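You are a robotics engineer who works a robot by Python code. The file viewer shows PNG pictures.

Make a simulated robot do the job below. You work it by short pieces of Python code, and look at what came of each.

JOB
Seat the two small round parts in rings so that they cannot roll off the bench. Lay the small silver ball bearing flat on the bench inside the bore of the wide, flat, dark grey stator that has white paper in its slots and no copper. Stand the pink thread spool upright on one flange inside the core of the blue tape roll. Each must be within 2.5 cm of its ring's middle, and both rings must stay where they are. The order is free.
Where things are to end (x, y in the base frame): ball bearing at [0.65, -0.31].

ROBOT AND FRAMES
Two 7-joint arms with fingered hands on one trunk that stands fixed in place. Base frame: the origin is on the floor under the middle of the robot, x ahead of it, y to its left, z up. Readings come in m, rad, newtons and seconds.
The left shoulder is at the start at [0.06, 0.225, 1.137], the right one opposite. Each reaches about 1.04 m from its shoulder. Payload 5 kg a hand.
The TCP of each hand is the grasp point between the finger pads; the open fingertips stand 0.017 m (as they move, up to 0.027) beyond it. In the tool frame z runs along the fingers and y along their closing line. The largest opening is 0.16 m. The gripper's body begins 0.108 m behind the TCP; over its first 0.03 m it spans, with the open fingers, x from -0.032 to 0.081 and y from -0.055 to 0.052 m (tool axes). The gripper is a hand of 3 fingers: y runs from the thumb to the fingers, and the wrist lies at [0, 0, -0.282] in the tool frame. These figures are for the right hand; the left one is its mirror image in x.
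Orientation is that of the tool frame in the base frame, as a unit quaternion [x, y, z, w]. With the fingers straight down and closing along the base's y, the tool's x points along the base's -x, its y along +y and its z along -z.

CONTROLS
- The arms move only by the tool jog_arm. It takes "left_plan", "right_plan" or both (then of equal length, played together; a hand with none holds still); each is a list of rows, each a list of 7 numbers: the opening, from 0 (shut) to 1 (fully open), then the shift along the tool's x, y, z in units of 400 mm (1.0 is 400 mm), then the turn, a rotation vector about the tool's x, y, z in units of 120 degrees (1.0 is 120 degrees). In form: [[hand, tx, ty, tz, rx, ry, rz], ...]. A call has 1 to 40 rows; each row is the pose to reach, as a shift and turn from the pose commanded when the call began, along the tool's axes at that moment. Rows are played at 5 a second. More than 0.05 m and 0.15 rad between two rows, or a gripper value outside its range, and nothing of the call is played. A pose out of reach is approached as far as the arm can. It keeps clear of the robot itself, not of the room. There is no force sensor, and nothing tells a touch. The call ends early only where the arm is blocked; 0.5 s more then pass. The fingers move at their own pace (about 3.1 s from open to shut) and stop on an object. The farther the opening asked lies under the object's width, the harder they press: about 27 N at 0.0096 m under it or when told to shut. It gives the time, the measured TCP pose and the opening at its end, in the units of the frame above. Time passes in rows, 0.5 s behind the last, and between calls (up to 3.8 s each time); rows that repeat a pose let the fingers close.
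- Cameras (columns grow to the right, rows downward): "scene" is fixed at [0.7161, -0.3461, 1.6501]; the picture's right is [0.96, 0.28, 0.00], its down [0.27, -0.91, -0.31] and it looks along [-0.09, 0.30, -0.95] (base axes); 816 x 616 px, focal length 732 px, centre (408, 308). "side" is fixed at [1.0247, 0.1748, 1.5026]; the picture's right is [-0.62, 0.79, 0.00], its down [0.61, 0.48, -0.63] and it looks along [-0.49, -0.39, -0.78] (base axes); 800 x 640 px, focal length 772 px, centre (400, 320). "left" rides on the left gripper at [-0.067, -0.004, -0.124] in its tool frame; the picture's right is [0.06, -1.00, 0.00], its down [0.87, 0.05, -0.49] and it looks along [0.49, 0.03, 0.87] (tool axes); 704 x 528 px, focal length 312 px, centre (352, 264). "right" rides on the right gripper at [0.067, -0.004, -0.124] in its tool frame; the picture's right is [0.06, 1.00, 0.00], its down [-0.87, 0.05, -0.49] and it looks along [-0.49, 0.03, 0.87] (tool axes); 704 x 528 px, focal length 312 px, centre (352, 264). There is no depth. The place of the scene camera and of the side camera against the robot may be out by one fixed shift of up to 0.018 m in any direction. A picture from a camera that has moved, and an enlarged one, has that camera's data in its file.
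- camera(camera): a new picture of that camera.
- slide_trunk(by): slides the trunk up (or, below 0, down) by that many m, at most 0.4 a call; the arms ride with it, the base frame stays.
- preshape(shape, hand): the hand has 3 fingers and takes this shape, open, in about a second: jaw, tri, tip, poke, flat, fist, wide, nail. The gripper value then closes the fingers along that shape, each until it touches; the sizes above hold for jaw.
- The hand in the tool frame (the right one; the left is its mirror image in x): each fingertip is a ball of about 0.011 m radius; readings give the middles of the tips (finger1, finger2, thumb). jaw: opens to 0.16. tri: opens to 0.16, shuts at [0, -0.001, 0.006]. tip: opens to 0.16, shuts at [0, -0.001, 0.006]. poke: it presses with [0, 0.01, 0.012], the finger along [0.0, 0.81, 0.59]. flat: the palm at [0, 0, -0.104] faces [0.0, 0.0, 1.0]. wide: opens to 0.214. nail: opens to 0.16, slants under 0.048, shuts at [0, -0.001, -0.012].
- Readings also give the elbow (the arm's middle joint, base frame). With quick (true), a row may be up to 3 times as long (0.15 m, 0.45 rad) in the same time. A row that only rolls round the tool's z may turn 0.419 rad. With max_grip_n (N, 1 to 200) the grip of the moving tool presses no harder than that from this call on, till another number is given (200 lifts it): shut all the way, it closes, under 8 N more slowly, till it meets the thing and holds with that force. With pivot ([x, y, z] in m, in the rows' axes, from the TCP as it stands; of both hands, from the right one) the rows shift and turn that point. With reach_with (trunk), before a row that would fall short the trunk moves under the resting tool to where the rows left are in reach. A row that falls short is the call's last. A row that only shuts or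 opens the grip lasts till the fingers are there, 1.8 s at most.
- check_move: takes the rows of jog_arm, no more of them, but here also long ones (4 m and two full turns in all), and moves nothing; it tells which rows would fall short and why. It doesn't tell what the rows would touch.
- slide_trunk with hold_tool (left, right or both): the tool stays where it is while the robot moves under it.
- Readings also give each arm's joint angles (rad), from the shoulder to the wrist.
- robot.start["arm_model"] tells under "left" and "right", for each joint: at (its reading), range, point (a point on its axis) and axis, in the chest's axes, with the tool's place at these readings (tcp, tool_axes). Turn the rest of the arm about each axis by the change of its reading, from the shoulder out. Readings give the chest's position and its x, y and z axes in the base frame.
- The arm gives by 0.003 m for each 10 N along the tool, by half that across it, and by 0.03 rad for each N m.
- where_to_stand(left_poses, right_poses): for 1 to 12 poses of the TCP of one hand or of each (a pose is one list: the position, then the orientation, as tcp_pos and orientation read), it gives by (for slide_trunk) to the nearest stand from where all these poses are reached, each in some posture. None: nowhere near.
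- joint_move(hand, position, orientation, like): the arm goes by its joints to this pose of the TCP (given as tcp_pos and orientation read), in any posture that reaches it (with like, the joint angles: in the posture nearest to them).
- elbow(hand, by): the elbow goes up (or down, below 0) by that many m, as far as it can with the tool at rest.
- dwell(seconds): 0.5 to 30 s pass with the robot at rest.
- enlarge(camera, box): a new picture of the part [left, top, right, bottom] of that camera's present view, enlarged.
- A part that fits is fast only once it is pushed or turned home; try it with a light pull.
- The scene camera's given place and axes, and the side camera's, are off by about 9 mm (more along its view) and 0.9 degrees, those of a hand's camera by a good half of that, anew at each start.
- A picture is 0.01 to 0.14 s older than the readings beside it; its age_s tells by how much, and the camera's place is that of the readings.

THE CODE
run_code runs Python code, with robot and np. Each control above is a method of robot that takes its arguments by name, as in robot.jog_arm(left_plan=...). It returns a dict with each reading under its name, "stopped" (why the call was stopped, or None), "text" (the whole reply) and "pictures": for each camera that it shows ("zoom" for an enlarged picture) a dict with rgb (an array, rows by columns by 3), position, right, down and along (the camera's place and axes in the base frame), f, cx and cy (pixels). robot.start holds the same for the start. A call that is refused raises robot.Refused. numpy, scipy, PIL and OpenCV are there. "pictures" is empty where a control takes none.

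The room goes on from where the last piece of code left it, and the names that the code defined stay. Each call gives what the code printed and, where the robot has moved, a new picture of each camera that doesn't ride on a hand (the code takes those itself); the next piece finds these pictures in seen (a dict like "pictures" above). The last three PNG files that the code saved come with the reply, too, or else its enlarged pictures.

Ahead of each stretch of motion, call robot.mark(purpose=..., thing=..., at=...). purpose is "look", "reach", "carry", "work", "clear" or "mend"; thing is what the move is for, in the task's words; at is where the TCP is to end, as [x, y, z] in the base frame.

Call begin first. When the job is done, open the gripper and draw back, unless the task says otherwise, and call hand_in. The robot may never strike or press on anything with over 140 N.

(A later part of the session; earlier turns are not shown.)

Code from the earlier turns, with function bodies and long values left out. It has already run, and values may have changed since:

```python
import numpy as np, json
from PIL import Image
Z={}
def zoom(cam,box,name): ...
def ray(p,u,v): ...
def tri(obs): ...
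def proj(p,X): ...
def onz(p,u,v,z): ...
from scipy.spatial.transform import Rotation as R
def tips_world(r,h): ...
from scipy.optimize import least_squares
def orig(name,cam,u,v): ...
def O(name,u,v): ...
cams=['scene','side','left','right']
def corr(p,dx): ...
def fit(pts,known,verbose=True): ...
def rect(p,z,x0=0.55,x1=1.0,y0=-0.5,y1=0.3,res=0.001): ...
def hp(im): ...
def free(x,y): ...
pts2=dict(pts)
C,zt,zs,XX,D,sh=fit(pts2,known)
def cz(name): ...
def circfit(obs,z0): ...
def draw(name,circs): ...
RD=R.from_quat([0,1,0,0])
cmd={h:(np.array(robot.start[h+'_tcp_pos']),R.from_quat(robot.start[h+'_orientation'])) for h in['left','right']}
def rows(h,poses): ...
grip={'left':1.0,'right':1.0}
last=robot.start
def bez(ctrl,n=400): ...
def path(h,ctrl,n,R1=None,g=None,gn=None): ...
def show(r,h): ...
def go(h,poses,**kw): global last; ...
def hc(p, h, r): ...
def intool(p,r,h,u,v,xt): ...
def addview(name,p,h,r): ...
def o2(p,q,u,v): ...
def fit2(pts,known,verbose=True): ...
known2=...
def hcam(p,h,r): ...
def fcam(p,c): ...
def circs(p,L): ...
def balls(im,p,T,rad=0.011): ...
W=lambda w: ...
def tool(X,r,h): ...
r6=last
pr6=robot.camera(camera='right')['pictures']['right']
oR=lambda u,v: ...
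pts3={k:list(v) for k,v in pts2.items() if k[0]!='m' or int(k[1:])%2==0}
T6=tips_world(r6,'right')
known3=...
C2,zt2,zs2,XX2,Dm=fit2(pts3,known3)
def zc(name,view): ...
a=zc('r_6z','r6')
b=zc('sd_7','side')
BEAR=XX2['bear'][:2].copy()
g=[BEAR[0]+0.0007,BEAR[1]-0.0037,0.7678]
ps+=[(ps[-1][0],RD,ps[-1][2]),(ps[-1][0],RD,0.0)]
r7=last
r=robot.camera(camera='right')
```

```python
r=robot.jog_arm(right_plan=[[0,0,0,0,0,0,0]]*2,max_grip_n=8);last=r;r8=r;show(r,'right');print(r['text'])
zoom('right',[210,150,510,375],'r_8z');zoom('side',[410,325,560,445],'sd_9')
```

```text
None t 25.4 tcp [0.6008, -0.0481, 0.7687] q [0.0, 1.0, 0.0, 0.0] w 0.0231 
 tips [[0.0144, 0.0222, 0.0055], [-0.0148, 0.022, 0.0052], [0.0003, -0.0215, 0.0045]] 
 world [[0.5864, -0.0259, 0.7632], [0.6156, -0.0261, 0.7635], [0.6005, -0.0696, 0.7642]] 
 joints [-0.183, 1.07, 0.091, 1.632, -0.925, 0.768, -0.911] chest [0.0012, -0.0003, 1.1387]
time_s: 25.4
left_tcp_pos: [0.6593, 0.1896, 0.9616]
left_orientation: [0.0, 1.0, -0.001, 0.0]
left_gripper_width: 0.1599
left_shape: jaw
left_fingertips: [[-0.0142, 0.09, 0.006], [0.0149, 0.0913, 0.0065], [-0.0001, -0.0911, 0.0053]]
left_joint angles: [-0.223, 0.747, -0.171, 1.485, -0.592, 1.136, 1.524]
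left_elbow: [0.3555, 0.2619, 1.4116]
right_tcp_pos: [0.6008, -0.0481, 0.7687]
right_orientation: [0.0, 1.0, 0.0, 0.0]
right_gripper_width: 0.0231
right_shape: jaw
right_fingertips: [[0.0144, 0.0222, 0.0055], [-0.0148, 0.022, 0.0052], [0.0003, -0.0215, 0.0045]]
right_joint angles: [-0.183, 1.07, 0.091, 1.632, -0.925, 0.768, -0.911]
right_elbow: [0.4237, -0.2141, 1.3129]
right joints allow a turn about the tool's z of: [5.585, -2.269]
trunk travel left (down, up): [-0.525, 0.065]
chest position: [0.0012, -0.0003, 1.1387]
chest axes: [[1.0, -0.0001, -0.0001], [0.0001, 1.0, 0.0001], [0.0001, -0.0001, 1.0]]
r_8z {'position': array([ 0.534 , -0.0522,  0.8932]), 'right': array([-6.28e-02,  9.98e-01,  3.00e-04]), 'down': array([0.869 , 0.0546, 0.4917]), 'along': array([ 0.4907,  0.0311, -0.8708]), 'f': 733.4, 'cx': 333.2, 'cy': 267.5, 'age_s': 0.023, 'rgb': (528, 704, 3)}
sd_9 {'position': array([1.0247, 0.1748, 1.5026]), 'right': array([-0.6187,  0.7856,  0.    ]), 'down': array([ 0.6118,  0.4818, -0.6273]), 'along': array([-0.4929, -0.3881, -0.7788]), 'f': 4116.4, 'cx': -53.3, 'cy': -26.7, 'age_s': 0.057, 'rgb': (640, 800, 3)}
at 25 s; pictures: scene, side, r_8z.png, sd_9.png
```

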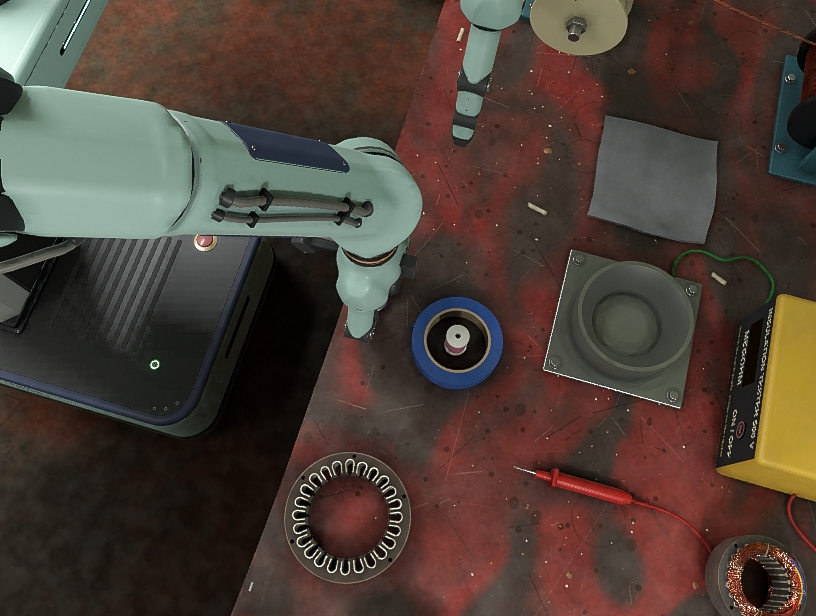

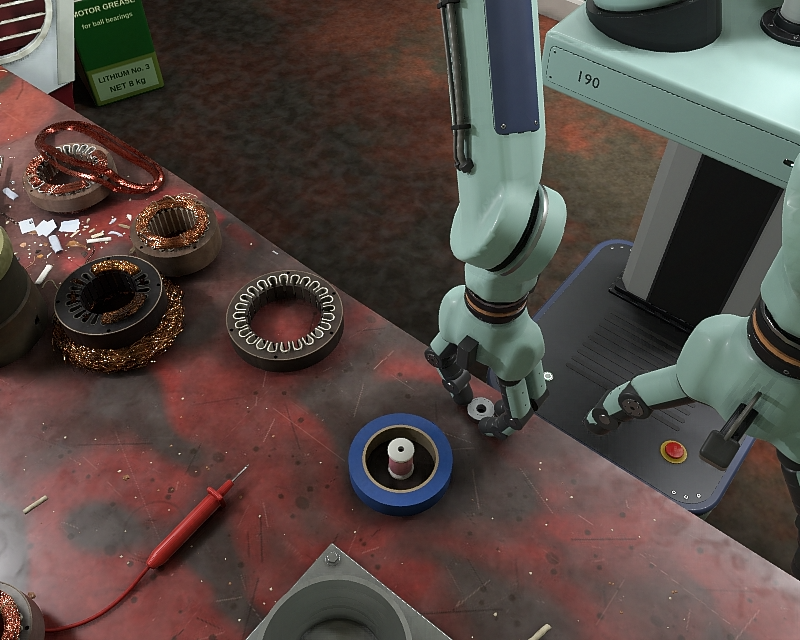

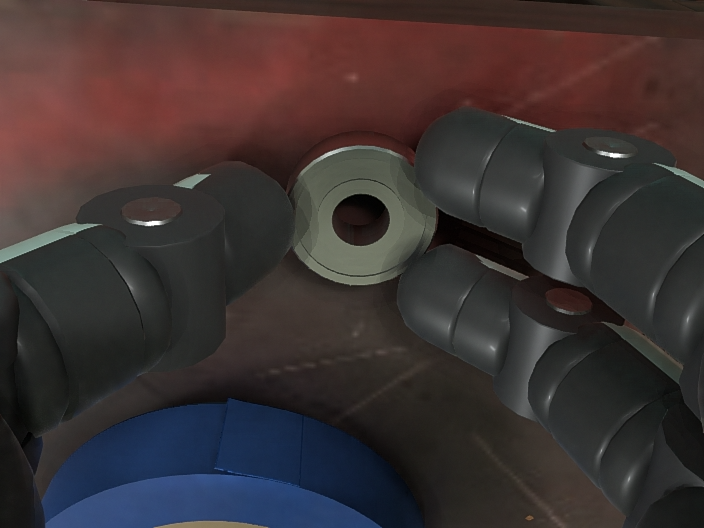

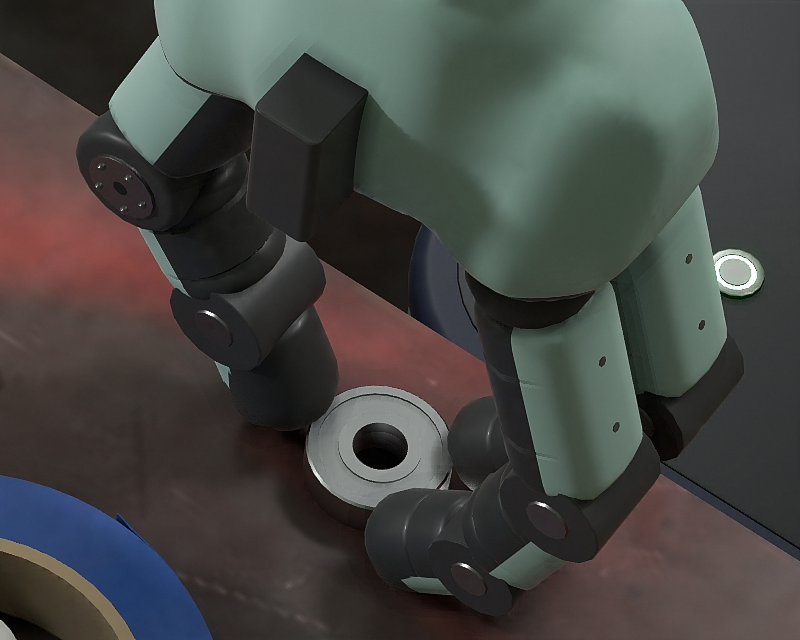

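```python
a=hcam(Z['r_8z'],'right',r8);b=fcam(Z['sd_9'],'side')
print('th dist',intool(a,r8,'right',152,211,0.0158),intool(b,r8,'right',214,329,-0.0158))
print('f1 dist',intool(a,r8,'right',611,147,0.0266),'f2 dist',intool(a,r8,'right',569,301,-0.003),intool(b,r8,'right',468,578,-0.0266))
print('f2 mid',intool(b,r8,'right',547,520,-0.028),'th mid',intool(b,r8,'right',120,189,-0.018))
X,e=tri([(a,361,220),(b,380,446)]);print('bear',X,e,tool(X,r8,'right'))
for n,ua,ub in [('thumb',(236,218),(283,378)),('f1',(467,160),(494,443)),('f2',(445,292),(413,535))]:
    X,e=tri([(a,*ua),(b,*ub)]);print(n,X.round(4),tool(X,r8,'right'),e)
C.update({c:C2[c] for c in cams})
so=circfit({'sc_stator':[(155,299),(643,299),(399,46),(399,552)],'sd_stator':[(131,310),(664,275),(420,93),(385,503)],'r_stator':[(103,262),(557,268),(330,62),(330,476)]},0.778);print(so)
STAT=so[0][:2].copy()
p=zoom('scene',[300,465,400,565],'sc_bore');p=cz('sc_bore')
im=circs(p,[(*STAT,0.7779,0.0445),(*STAT,0.7779,0.047)]);Image.fromarray(im).save('a.png')
p=cz('sd_stator');im=circs(p,[(*STAT,0.7779,0.0445),(*STAT,0.750,0.0445),(*STAT,0.750,0.0718)]);Image.fromarray(im).save('b.png')
```

```text
th dist [ 0.0158 -0.0311 -0.0251] [-0.0158 -0.0311 -0.0236]
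f1 dist [ 0.0266  0.0411 -0.0148] f2 dist [-0.003   0.0409 -0.0145] [-0.0266  0.0417 -0.013 ]
f2 mid [-0.028   0.0565 -0.0525] th mid [-0.018  -0.0555 -0.055 ]
bear [ 0.60052235 -0.04469695  0.76068649] [0.0001, 0.0001] [0.0003 0.0034 0.008 ]
thumb [ 0.6006 -0.0702  0.7628] [ 0.0002 -0.0221  0.0059] [0.0003, 0.0003]
f1 [ 0.5857 -0.0254  0.7625] [0.0151 0.0227 0.0062] [0.0001, 0.0001]
f2 [ 0.6155 -0.0258  0.7628] [-0.0147  0.0223  0.0059] [0.0003, 0.0003]
(array([ 0.6476, -0.308 ,  0.7778,  0.0714]), np.float64(0.24))
sc_bore {'position': array([ 0.7161, -0.3461,  1.6501]), 'right': array([0.9599, 0.2804, 0.    ]), 'down': array([ 0.2661, -0.911 , -0.3149]), 'along': array([-0.0883,  0.3023, -0.9491]), 'f': 4510.3, 'cx': 765.3, 'cy': -967.1, 'age_s': 0.069, 'rgb': (616, 816, 3)}
at 25 s; pictures: sc_bore.png, a.png, b.png
```

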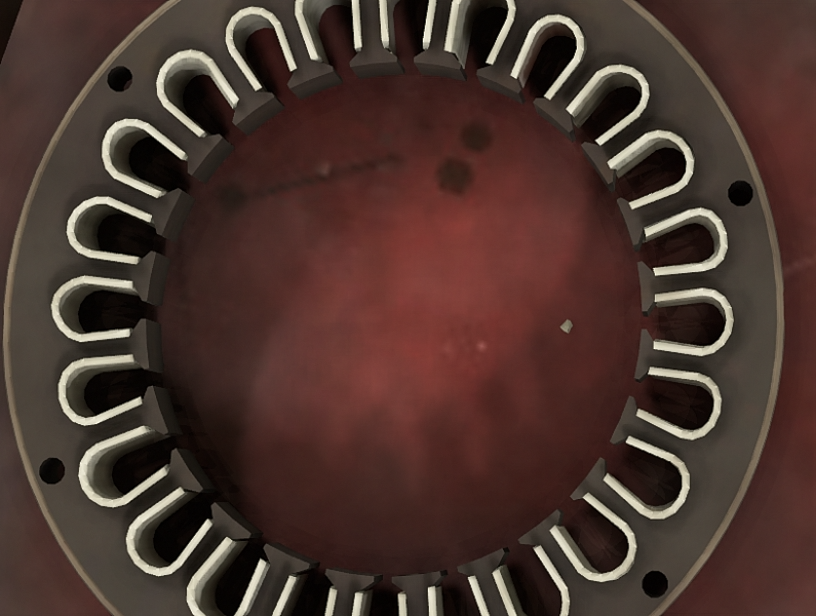

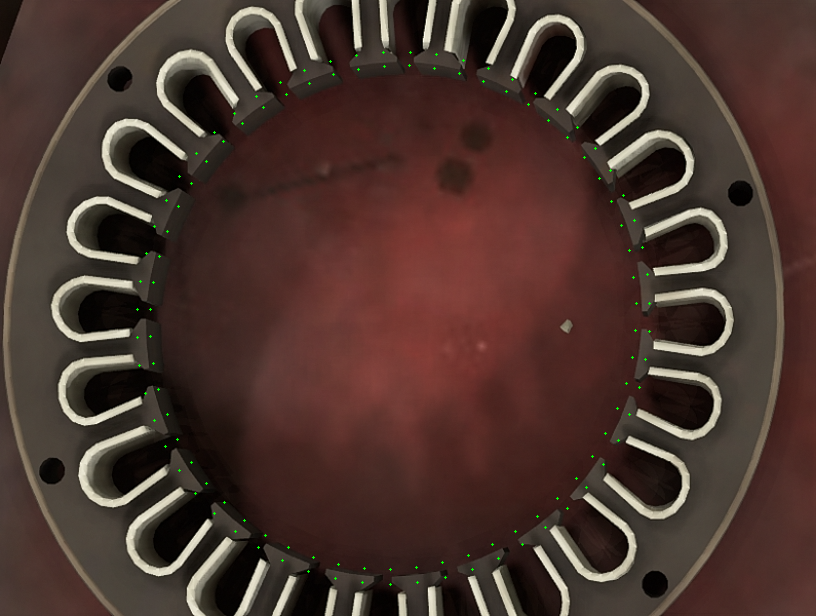

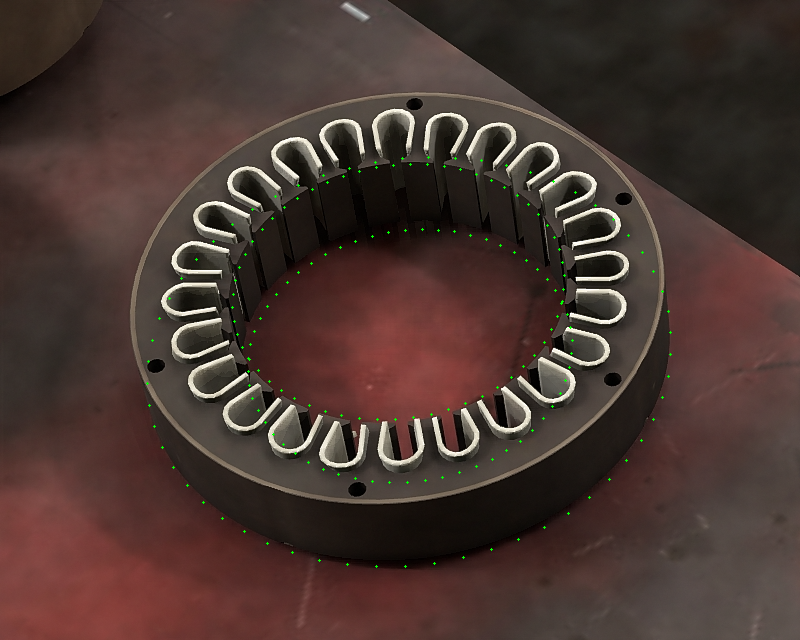

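```python
def sph(c,r,n=300):
    i=np.arange(n)+.5;ph=np.arccos(1-2*i/n);th=np.pi*(1+5**.5)*i
    return np.array(c)+r*np.c_[np.cos(th)*np.sin(ph),np.sin(th)*np.sin(ph),np.cos(ph)]
def caps(a,b,r): return np.vstack([sph(np.array(a)*(1-t)+np.array(b)*t,r) for t in np.linspace(0,1,12)])
def cylx(c,r,hw):
    t=np.linspace(0,2*np.pi,48);return np.vstack([np.c_[np.full(48,c[0]+x),c[1]+r*np.cos(t),c[2]+r*np.sin(t)] for x in np.linspace(-hw,hw,5)])
def hand(d):
    P=[caps((0,-0.0221-d,0.0055),(0,-0.0311-0.6*d,-0.024),0.0115),cylx((0,-0.0311-0.6*d,-0.024),0.0125,0.0145)]
    for s in(1,-1):
        j=(s*0.015,0.0412+0.8*d,-0.014)
        P+=[caps((s*0.015,0.0225+d,0.0058),j,0.0103),cylx(j,0.011,0.0115),caps(j,(s*0.015,0.0565,-0.0525),0.011)]
    return np.vstack(P)
bt=np.linspace(0,2*np.pi,36);BP=np.c_[0.016*np.cos(bt),0.0034+0.016*np.sin(bt),np.full(36,0.018)]
def clear(Pw):
    rr=np.hypot(Pw[:,0],Pw[:,1]);h=Pw[:,2]
    def sd(r0,h0):
        a=r0-rr;b=h-h0
        return np.where((a>0)&(b>0),np.hypot(a,b),np.maximum(a,b))
    return min(sd(0.045,0.028).min(),sd(0.0475,0.031).min(),h.min())
def tiltR(deg): return R.from_euler('x',deg,degrees=True)*RD
Hh=hand(0.0025)
for deg in [0,5,10,15,20,25]:
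    Rm=tiltR(deg);Pw=Rm.apply(Hh);Bw=Rm.apply(BP);best=None
    for dy in np.arange(-0.015,0.012,0.0005):
        lo,hi=0.010,0.06
        for _ in range(12):
            m=(lo+hi)/2
            if clear(Pw+[0,dy,m])>=0.001: hi=m
            else: lo=m
        if best is None or hi<best[0]: best=(hi,dy)
    z,dy=best;Bz=Bw[:,2]+z
    print(deg,'tcp h %.4f dy %.4f  bearing low %.4f mean %.4f  bearing y %.4f'%(z,dy,Bz.min(),Bz.mean(),Bw[:,1].mean()+dy))
```

```text
0 tcp h 0.0287 dy -0.0060  bearing low 0.0107 mean 0.0107  bearing y -0.0026
5 tcp h 0.0252 dy -0.0035  bearing low 0.0062 mean 0.0076  bearing y 0.0015
10 tcp h 0.0239 dy -0.0010  bearing low 0.0039 mean 0.0067  bearing y 0.0055
15 tcp h 0.0256 dy 0.0020  bearing low 0.0049 mean 0.0091  bearing y 0.0099
20 tcp h 0.0271 dy 0.0045  bearing low 0.0059 mean 0.0114  bearing y 0.0139
25 tcp h 0.0292 dy 0.0070  bearing low 0.0076 mean 0.0143  bearing y 0.0177
at 25 s; pictures: none, as the robot has not moved
```

```python
p=cmd['right'][0].copy()
robot.mark(purpose='carry',thing='ball bearing',at=[STAT[0],STAT[1]-0.002,0.776])
r=go('right',[(p+[0,0,dz],RD,0.0) for dz in(0.003,0.009,0.016,0.020)]);r9=last
zoom('right',[210,150,510,375],'r_9z');zoom('side',[410,315,560,435],'sd_10')
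```

```text
None t 26.7 tcp [0.6011, -0.0487, 0.7878] q [0.0, 1.0, 0.0, 0.0] w 0.0104 
 tips [[0.0152, 0.016, 0.0065], [-0.0147, 0.0156, 0.0059], [-0.0003, -0.0159, 0.0037]] 
 world [[0.5859, -0.0327, 0.7813], [0.6158, -0.0331, 0.7819], [0.6014, -0.0646, 0.7841]] 
 joints [-0.185, 1.033, 0.101, 1.644, -0.918, 0.798, -0.932] chest [0.0013, -0.0001, 1.1387]
r_9z {'position': array([ 0.5335, -0.052 ,  0.9108]), 'right': array([-6.180e-02,  9.981e-01, -1.000e-04]), 'down': array([0.8695, 0.0539, 0.4911]), 'along': array([ 0.4901,  0.0303, -0.8711]), 'f': 733.4, 'cx': 333.2, 'cy': 267.5, 'age_s': 0.027, 'rgb': (528, 704, 3)}
sd_10 {'position': array([1.0247, 0.1748, 1.5026]), 'right': array([-0.6187,  0.7856,  0.    ]), 'down': array([ 0.6118,  0.4818, -0.6273]), 'along': array([-0.4929, -0.3881, -0.7788]), 'f': 4116.4, 'cx': -53.3, 'cy': 26.7, 'age_s': 0.061, 'rgb': (640, 800, 3)}
at 27 s; pictures: scene, side, r_9z.png, sd_10.png
```

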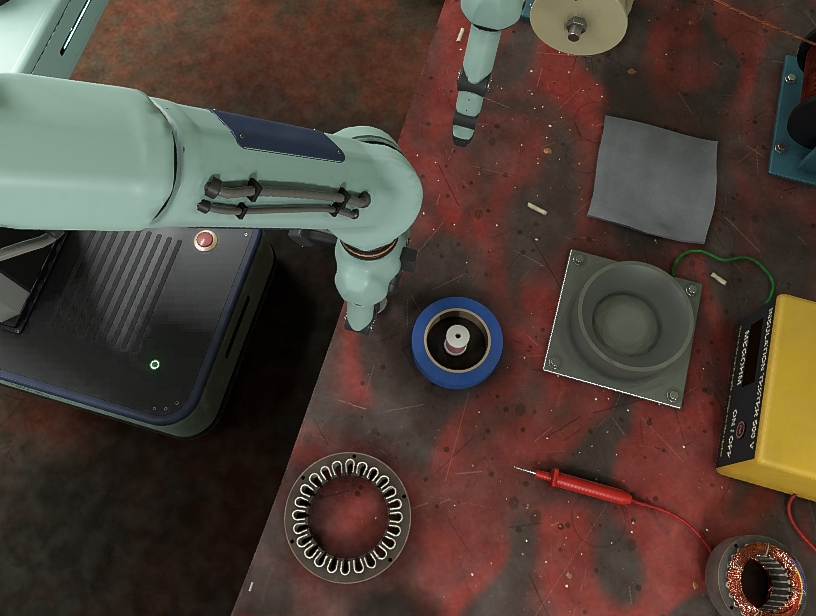

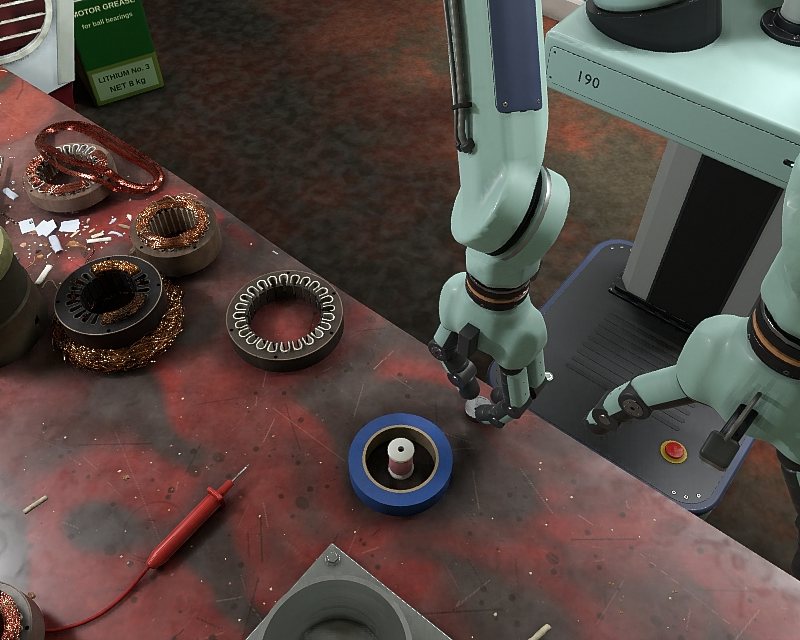

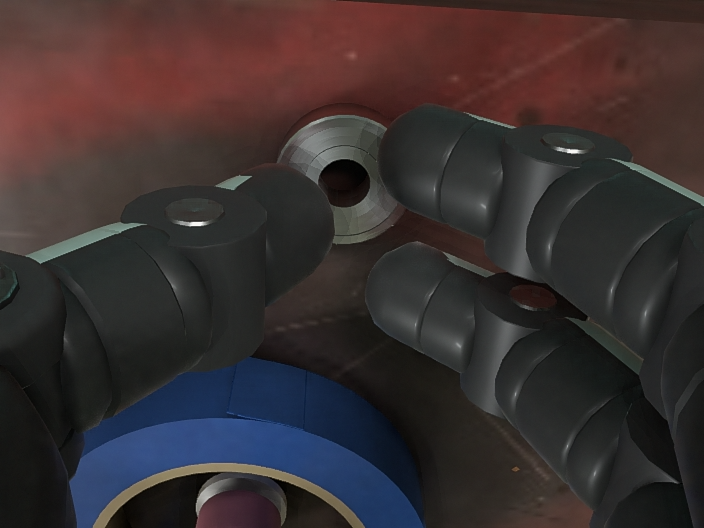

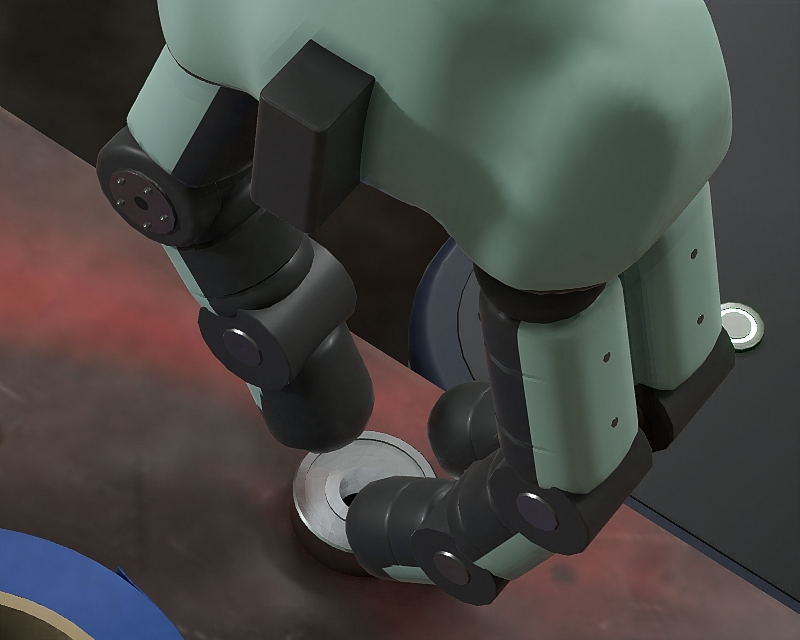

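```python
# hand-camera pose from bench marks
a6=zc('r_6z','r6')
tc=None
marks={'r_6z':[(345,76),(442,98),(503,470)],'r_7z':[(348,77),(464,103),(527,518)],'r_8z':[(351,77),(467,103),(529,518)],'r_9z':[(352,56),(454,78),(515,469)]}
Wp=[XX2['t4'],XX2['t5'],XX2['t6']]
for n,rr,cz_ in [('r_6z',r6,0.800),('r_7z',r7,0.7678),('r_8z',r8,0.7678),('r_9z',r9,0.7878)]:
    base=dict(Z[n])
    for k in ['position','right','down','along']: base[k]=C2['r6'][k]
    f=lambda x:np.concatenate([proj(corr(base,np.r_[x,0,0,0]),w)-np.array(m) for w,m in zip(Wp,marks[n])])
    s=least_squares(f,[0,0,-0.02],x_scale=1e-3);print(n,s.x.round(4),'cmd dz',round(cz_-0.8,4),s.fun.round(1))
for n,uv,cz_ in [('sd_7',(358,17),0.8),('sd_8',(307,55),0.7678),('sd_9',(305,53),0.7678),('sd_10',(311,40),0.7878)]:
    print(n,orig(n,'side',*uv).round(2))
a=hcam(Z['r_9z'],'right',r9);print('bearing now',onz(a,344,183,0.760))
zoom('scene',[340,270,410,340],'sc_10')
```

```text
r_6z [-0. -0.  0.] cmd dz 0.0 [-0.   0.   0.1 -0.  -0.1  0. ]
r_7z [ 0.0024  0.     -0.0312] cmd dz -0.0322 [ 0.2  0.1 -0.1 -0.2 -0.1  0.1]
r_8z [ 0.0024 -0.0006 -0.0312] cmd dz -0.0322 [ 0.2  0.1 -0.2 -0.2 -0.   0.1]
r_9z [ 0.0021 -0.001  -0.0118] cmd dz -0.0122 [-0.9 -0.5  0.7  0.9  0.3 -0.4]
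sd_7 [471.6 313.4]
sd_8 [467.55 335.32]
sd_9 [467.18 334.94]
sd_10 [468.3  322.49]
bearing now [ 0.59960378 -0.0477976   0.76      ]
sc_10 {'position': array([ 0.7161, -0.3461,  1.6501]), 'right': array([0.9599, 0.2804, 0.    ]), 'down': array([ 0.2661, -0.911 , -0.3149]), 'along': array([-0.0883,  0.3023, -0.9491]), 'f': 6443.3, 'cx': 698.4, 'cy': 334.4, 'age_s': 0.072, 'rgb': (616, 816, 3)}
at 27 s; pictures: sc_10.png
```

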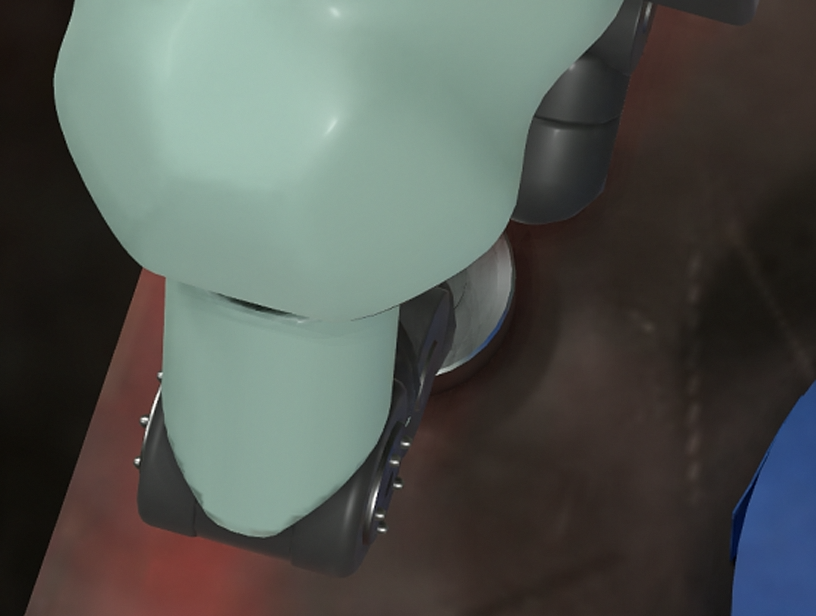

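```python
base=dict(Z['r_9z'])
for k in ['position','right','down','along']: base[k]=C2['r6'][k]
bn=onz(corr(base,np.r_[0.0021,-0.001,-0.0118,0,0,0]),344,183,0.7601);print(bn)
BEAR=bn[:2].copy()
g=np.array([BEAR[0]+0.0005,BEAR[1]-0.004,0.7661]);p=cmd['right'][0].copy()
robot.mark(purpose='mend',thing='ball bearing',at=g.tolist())
R1=tiltR(1.0)
def mix(f,z): return np.array([p[0]+(g[0]-p[0])*f,p[1]+(g[1]-p[1])*f,z])
ps=[(mix(.3,0.7872),tiltR(.3),W(0.035)),(mix(.6,0.786),tiltR(.6),W(0.035)),(mix(.9,0.7835),tiltR(.9),W(0.035)),(mix(1,0.780),R1,W(0.035)),(mix(1,0.7755),R1,W(0.035)),(mix(1,0.771),R1,W(0.035)),(mix(1,0.768),R1,W(0.035)),(g,R1,W(0.035))]
r=go('right',ps);r10=last
zoom('right',[210,150,510,375],'r_10z');zoom('side',[410,325,560,445],'sd_11')
```

```text
[ 0.59973218 -0.04843201  0.7601    ]
None t 28.8 tcp [0.5996, -0.0506, 0.7686] q [0.001, 1.0, 0.008, 0.002] w 0.035 
 tips [[0.0145, 0.0279, 0.0063], [-0.0154, 0.0286, 0.007], [-0.0004, -0.0294, 0.0037]] 
 world [[0.5852, -0.0226, 0.7627], [0.6151, -0.0219, 0.7621], [0.6, -0.0799, 0.7644]] 
 joints [-0.169, 1.061, 0.093, 1.644, -0.92, 0.747, -0.913] chest [0.0009, -0.0002, 1.1388]
r_10z {'position': array([ 0.5326, -0.056 ,  0.893 ]), 'right': array([-0.0609,  0.9981,  0.0127]), 'down': array([0.8675, 0.0466, 0.4951]), 'along': array([ 0.4935,  0.0412, -0.8687]), 'f': 733.4, 'cx': 333.2, 'cy': 267.5, 'age_s': 0.049, 'rgb': (528, 704, 3)}
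sd_11 {'position': array([1.0247, 0.1748, 1.5026]), 'right': array([-0.6187,  0.7856,  0.    ]), 'down': array([ 0.6118,  0.4818, -0.6273]), 'along': array([-0.4929, -0.3881, -0.7788]), 'f': 4116.4, 'cx': -53.3, 'cy': -26.7, 'age_s': 0.049, 'rgb': (640, 800, 3)}
at 29 s; pictures: scene, side, r_10z.png, sd_11.png
```

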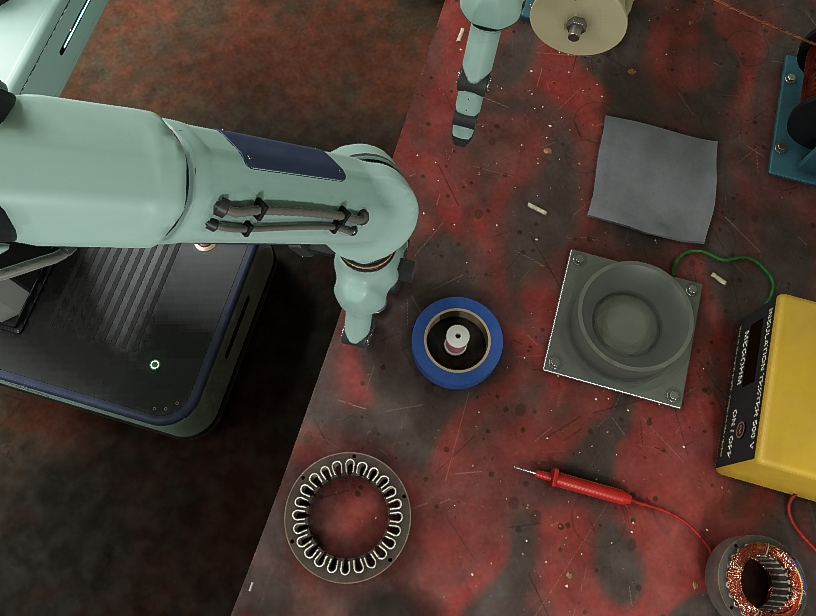

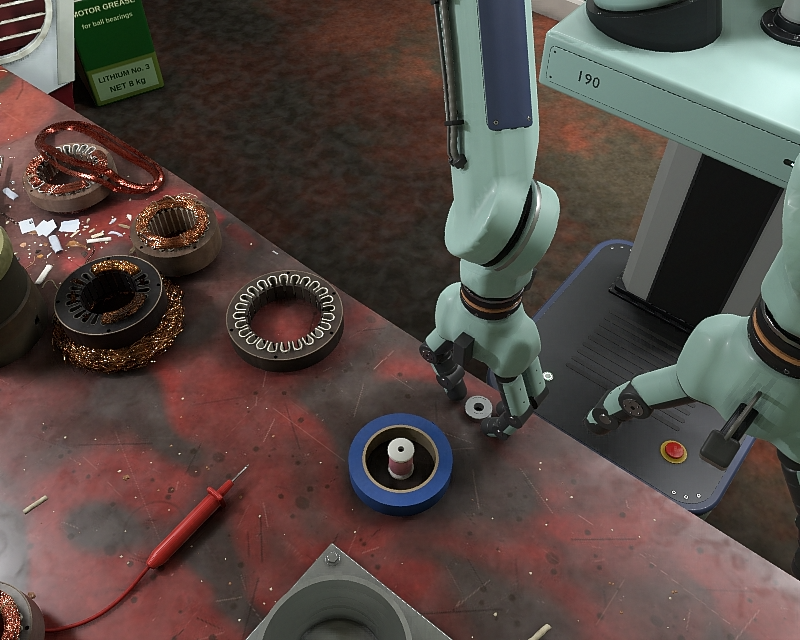

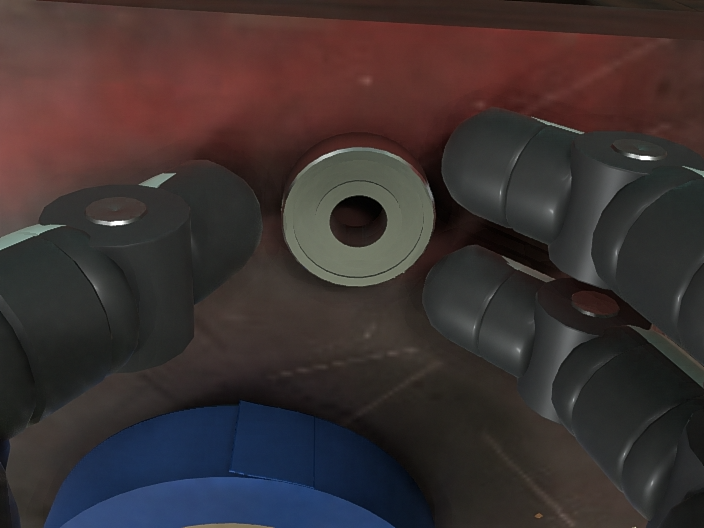

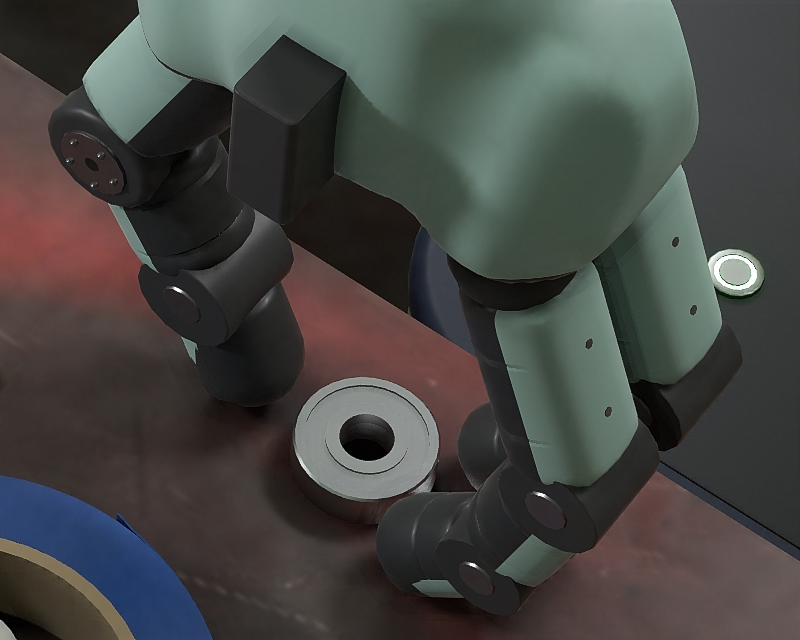

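```python
r=robot.jog_arm(right_plan=[[0,0,0,0,0,0,0]]*3,max_grip_n=4);last=r;r11=r;grip['right']=0.0;show(r,'right')
zoom('right',[260,165,460,315],'r_11z');zoom('side',[430,350,540,438],'sd_12')
```

```text
None t 30.4 tcp [0.6013, -0.0532, 0.769] q [0.002, 1.0, 0.006, 0.001] w 0.0229 
 tips [[0.015, 0.0192, 0.0055], [-0.0145, 0.0191, 0.0058], [0.0001, -0.026, 0.0053]] 
 world [[0.5864, -0.0339, 0.7637], [0.6159, -0.0341, 0.7635], [0.6011, -0.0791, 0.7634]] 
 joints [-0.169, 1.061, 0.093, 1.644, -0.922, 0.749, -0.913] chest [0.0009, -0.0003, 1.1387]
r_11z {'position': array([ 0.5333, -0.058 ,  0.8931]), 'right': array([-0.0614,  0.998 ,  0.0121]), 'down': array([0.8662, 0.0473, 0.4973]), 'along': array([ 0.4958,  0.0411, -0.8675]), 'f': 1100.1, 'cx': 323.8, 'cy': 348.5, 'age_s': 0.02, 'rgb': (528, 704, 3)}
sd_12 {'position': array([1.0247, 0.1748, 1.5026]), 'right': array([-0.6187,  0.7856,  0.    ]), 'down': array([ 0.6118,  0.4818, -0.6273]), 'along': array([-0.4929, -0.3881, -0.7788]), 'f': 5613.3, 'cx': -218.2, 'cy': -218.2, 'age_s': 0.053, 'rgb': (640, 800, 3)}
at 30 s; pictures: scene, side, r_11z.png, sd_12.png
```

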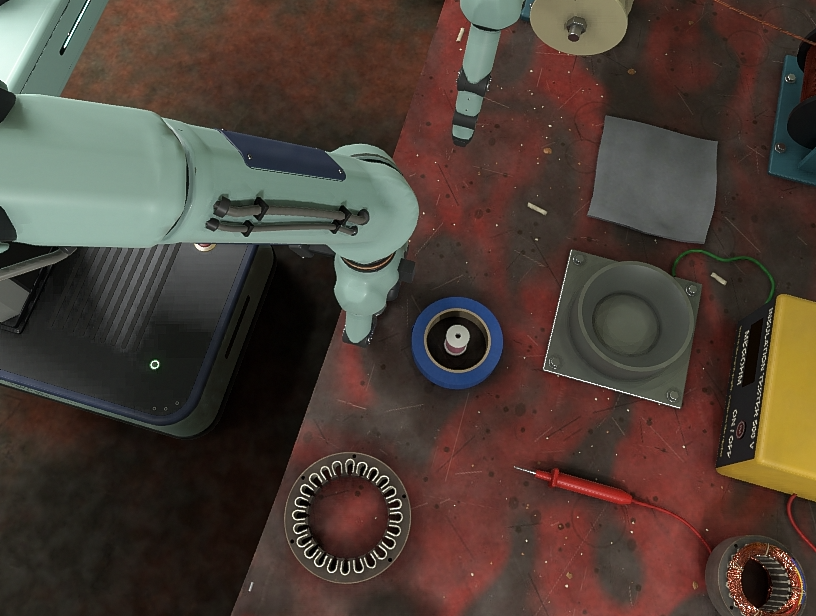

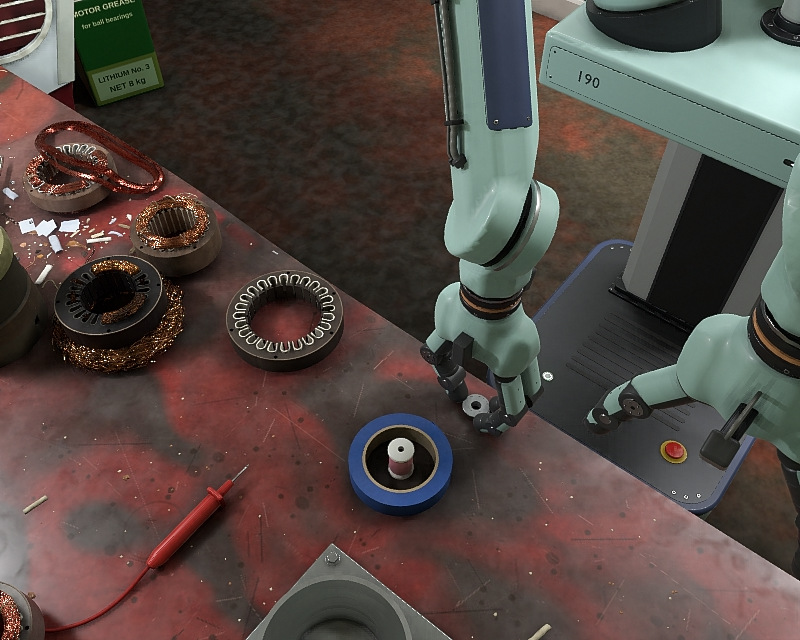

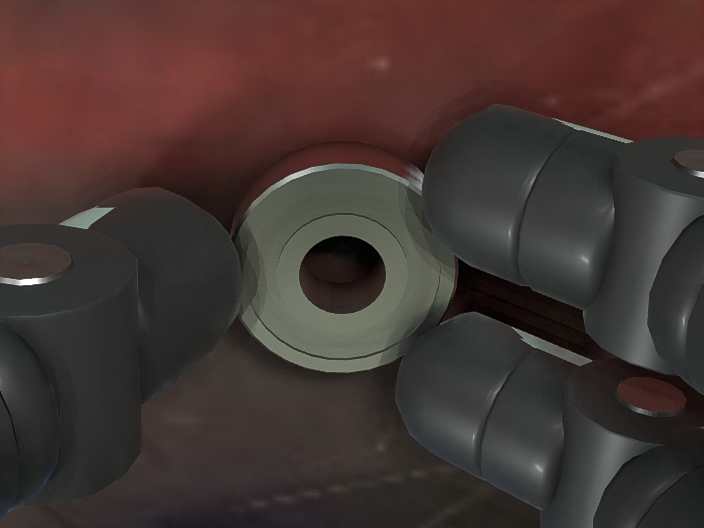

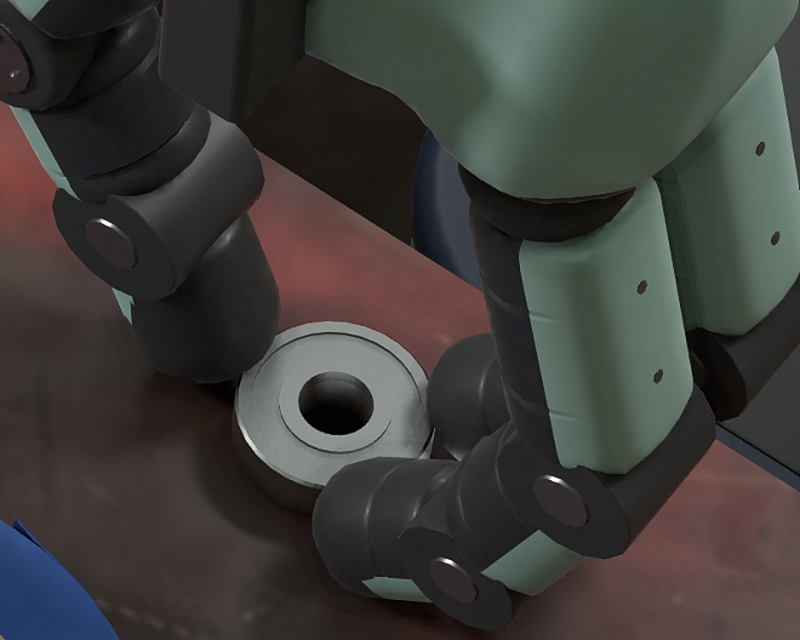

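```python
b=fcam(Z['sd_12'],'side');a0=hcam(Z['r_11z'],'right',r11)
Bc=onz(b,336,403,0.7601);print('bearing',Bc)
def angres(p,uvs,c,rad):
    out=[]
    for u,v in uvs:
        o,d=ray(p,u,v);out.append(np.linalg.norm(np.cross(c-o,d))-rad)
    return out
def f(x):
    a=corr(a0,np.r_[x,0,0,0])
    return np.r_[proj(a,Bc)-[342.5,275],proj(a,XX2['t4'])-[379,64],(np.linalg.norm(onz(a,299.5,275,0.7601)-onz(a,386,275,0.7601))-np.linalg.norm(onz(b,299,401,0.7601)-onz(b,373.5,405,0.7601)))*3000,x/0.001*0.5]
s=least_squares(f,[0,0,0],x_scale=1e-3);print(s.x,s.fun.round(1));a=corr(a0,np.r_[s.x,0,0,0])
sil={'thumb':([(241,275),(233,240),(215,214),(190,197),(163,188),(238,305)],[(279,310),(273,342),(255,366),(230,379),(200,383),(170,378),(148,360)]),
'f1':([(423,180),(430,152),(450,125),(470,112),(428,212),(443,238)],[(428,395),(434,367),(452,345),(432,425),(445,448)]),
'f2':([(397,385),(403,355),(425,330),(450,317),(403,412),(418,438)],[(313,520),(319,493),(335,470),(317,550),(330,575),(355,592)])}
T=tips_world(r11,'right');ia=a['rgb'].copy();ib=b['rgb'].copy()
for n,t in zip(['f1','f2','thumb'],T):
    s=least_squares(lambda x:np.r_[angres(a,sil[n][0],x[:3],x[3]),angres(b,sil[n][1],x[:3],x[3])]*1000,np.r_[t,0.011],x_scale=1e-3)
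    c=s.x[:3];print(n,s.x.round(4),'bottom',(c[2]-s.x[3]).round(4),'horiz to rim',(np.hypot(*(c-Bc)[:2])-0.016).round(4),np.abs(s.fun).max().round(2))
    balls(ia,a,[c],s.x[3]);balls(ib,b,[c],s.x[3])
Image.fromarray(ia).save('a.png');Image.fromarray(ib).save('b.png')
zoom('scene',[325,280,405,360],'sc_12')
```

```text
bearing [ 0.60024397 -0.05195741  0.7601    ]
[-9.00081952e-04  6.89958260e-05  5.03520212e-04] [-0.3  0.2  0.3 -0.2  0.5 -0.5  0.   0.3]
f1 [ 0.5853 -0.0314  0.7626  0.011 ] bottom 0.7515 horiz to rim 0.0094 0.46
f2 [ 0.6159 -0.0322  0.7631  0.011 ] bottom 0.7521 horiz to rim 0.0092 0.49
thumb [ 0.6005 -0.0778  0.7632  0.0122] bottom 0.7511 horiz to rim 0.0099 0.22
sc_12 {'position': array([ 0.7161, -0.3461,  1.6501]), 'right': array([0.9599, 0.2804, 0.    ]), 'down': array([ 0.2661, -0.911 , -0.3149]), 'along': array([-0.0883,  0.3023, -0.9491]), 'f': 5637.9, 'cx': 739.1, 'cy': 215.6, 'age_s': 0.065, 'rgb': (616, 816, 3)}
at 30 s; pictures: a.png, b.png, sc_12.png
```

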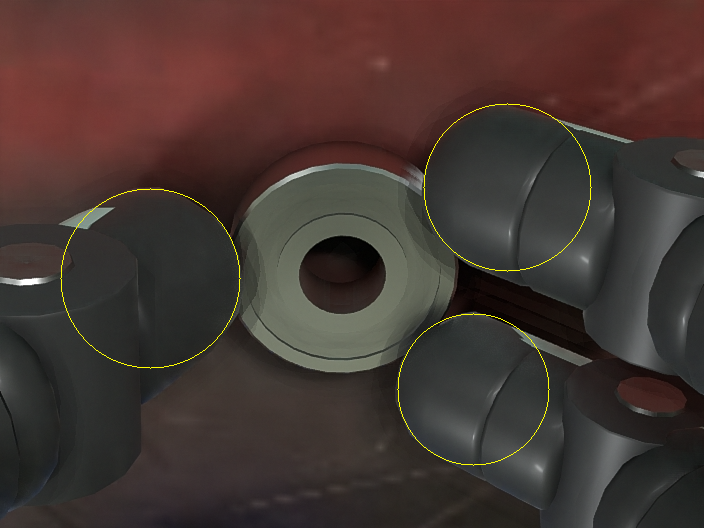

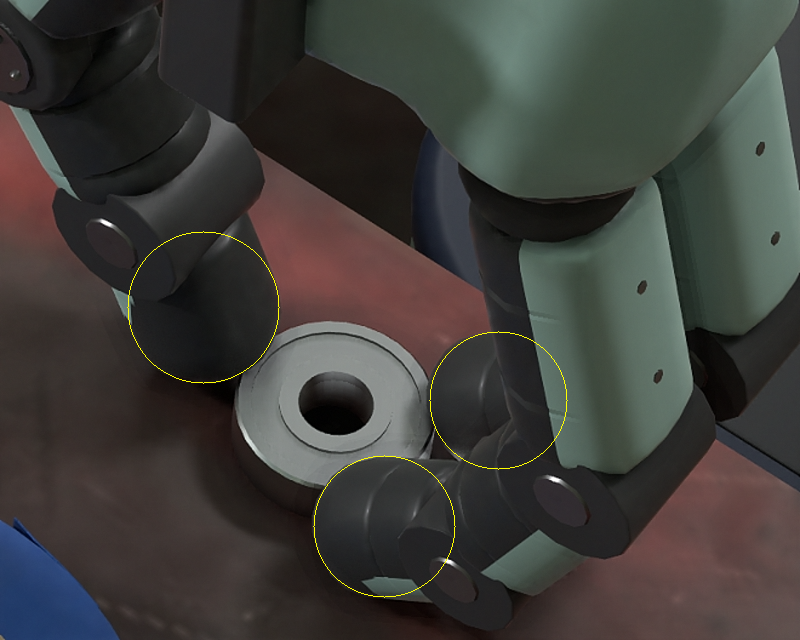

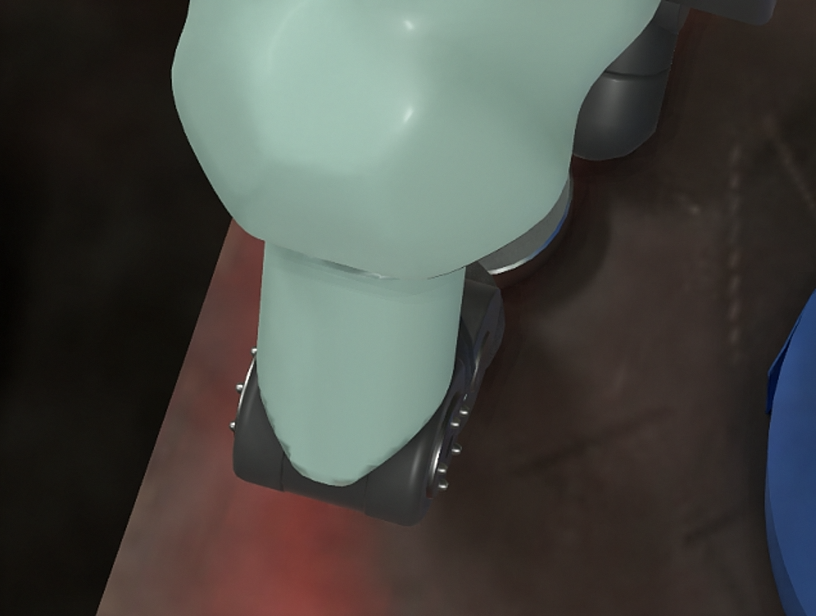

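```python
p=cmd['right'][0].copy();R1=cmd['right'][1]
robot.mark(purpose='carry',thing='ball bearing',at=[STAT[0],STAT[1]-0.002,0.776])
r=go('right',[(p+[0,0,dz],R1,0.0) for dz in(0.001,0.0025,0.004,0.006,0.008)]);r12=last
zoom('right',[260,165,460,315],'r_12z');zoom('side',[430,350,540,438],'sd_13')
```

```text
None t 31.8 tcp [0.6, -0.0515, 0.774] q [0.0, 1.0, 0.009, 0.002] w 0.0202 
 tips [[0.0148, 0.0174, 0.0064], [-0.0151, 0.0176, 0.0063], [0.0, -0.0228, 0.0042]] 
 world [[0.5852, -0.034, 0.7679], [0.6151, -0.0338, 0.7681], [0.6, -0.0742, 0.7694]] 
 joints [-0.164, 1.049, 0.099, 1.651, -0.916, 0.752, -0.922] chest [0.0012, -0.0001, 1.1387]
r_12z {'position': array([ 0.5318, -0.0591,  0.8984]), 'right': array([-0.062 ,  0.9979,  0.0193]), 'down': array([0.8671, 0.0443, 0.4961]), 'along': array([ 0.4942,  0.0474, -0.868 ]), 'f': 1100.1, 'cx': 323.8, 'cy': 348.5, 'age_s': 0.023, 'rgb': (528, 704, 3)}
sd_13 {'position': array([1.0247, 0.1748, 1.5026]), 'right': array([-0.6187,  0.7856,  0.    ]), 'down': array([ 0.6118,  0.4818, -0.6273]), 'along': array([-0.4929, -0.3881, -0.7788]), 'f': 5613.3, 'cx': -218.2, 'cy': -218.2, 'age_s': 0.057, 'rgb': (640, 800, 3)}
at 32 s; pictures: scene, side, r_12z.png, sd_13.png
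```

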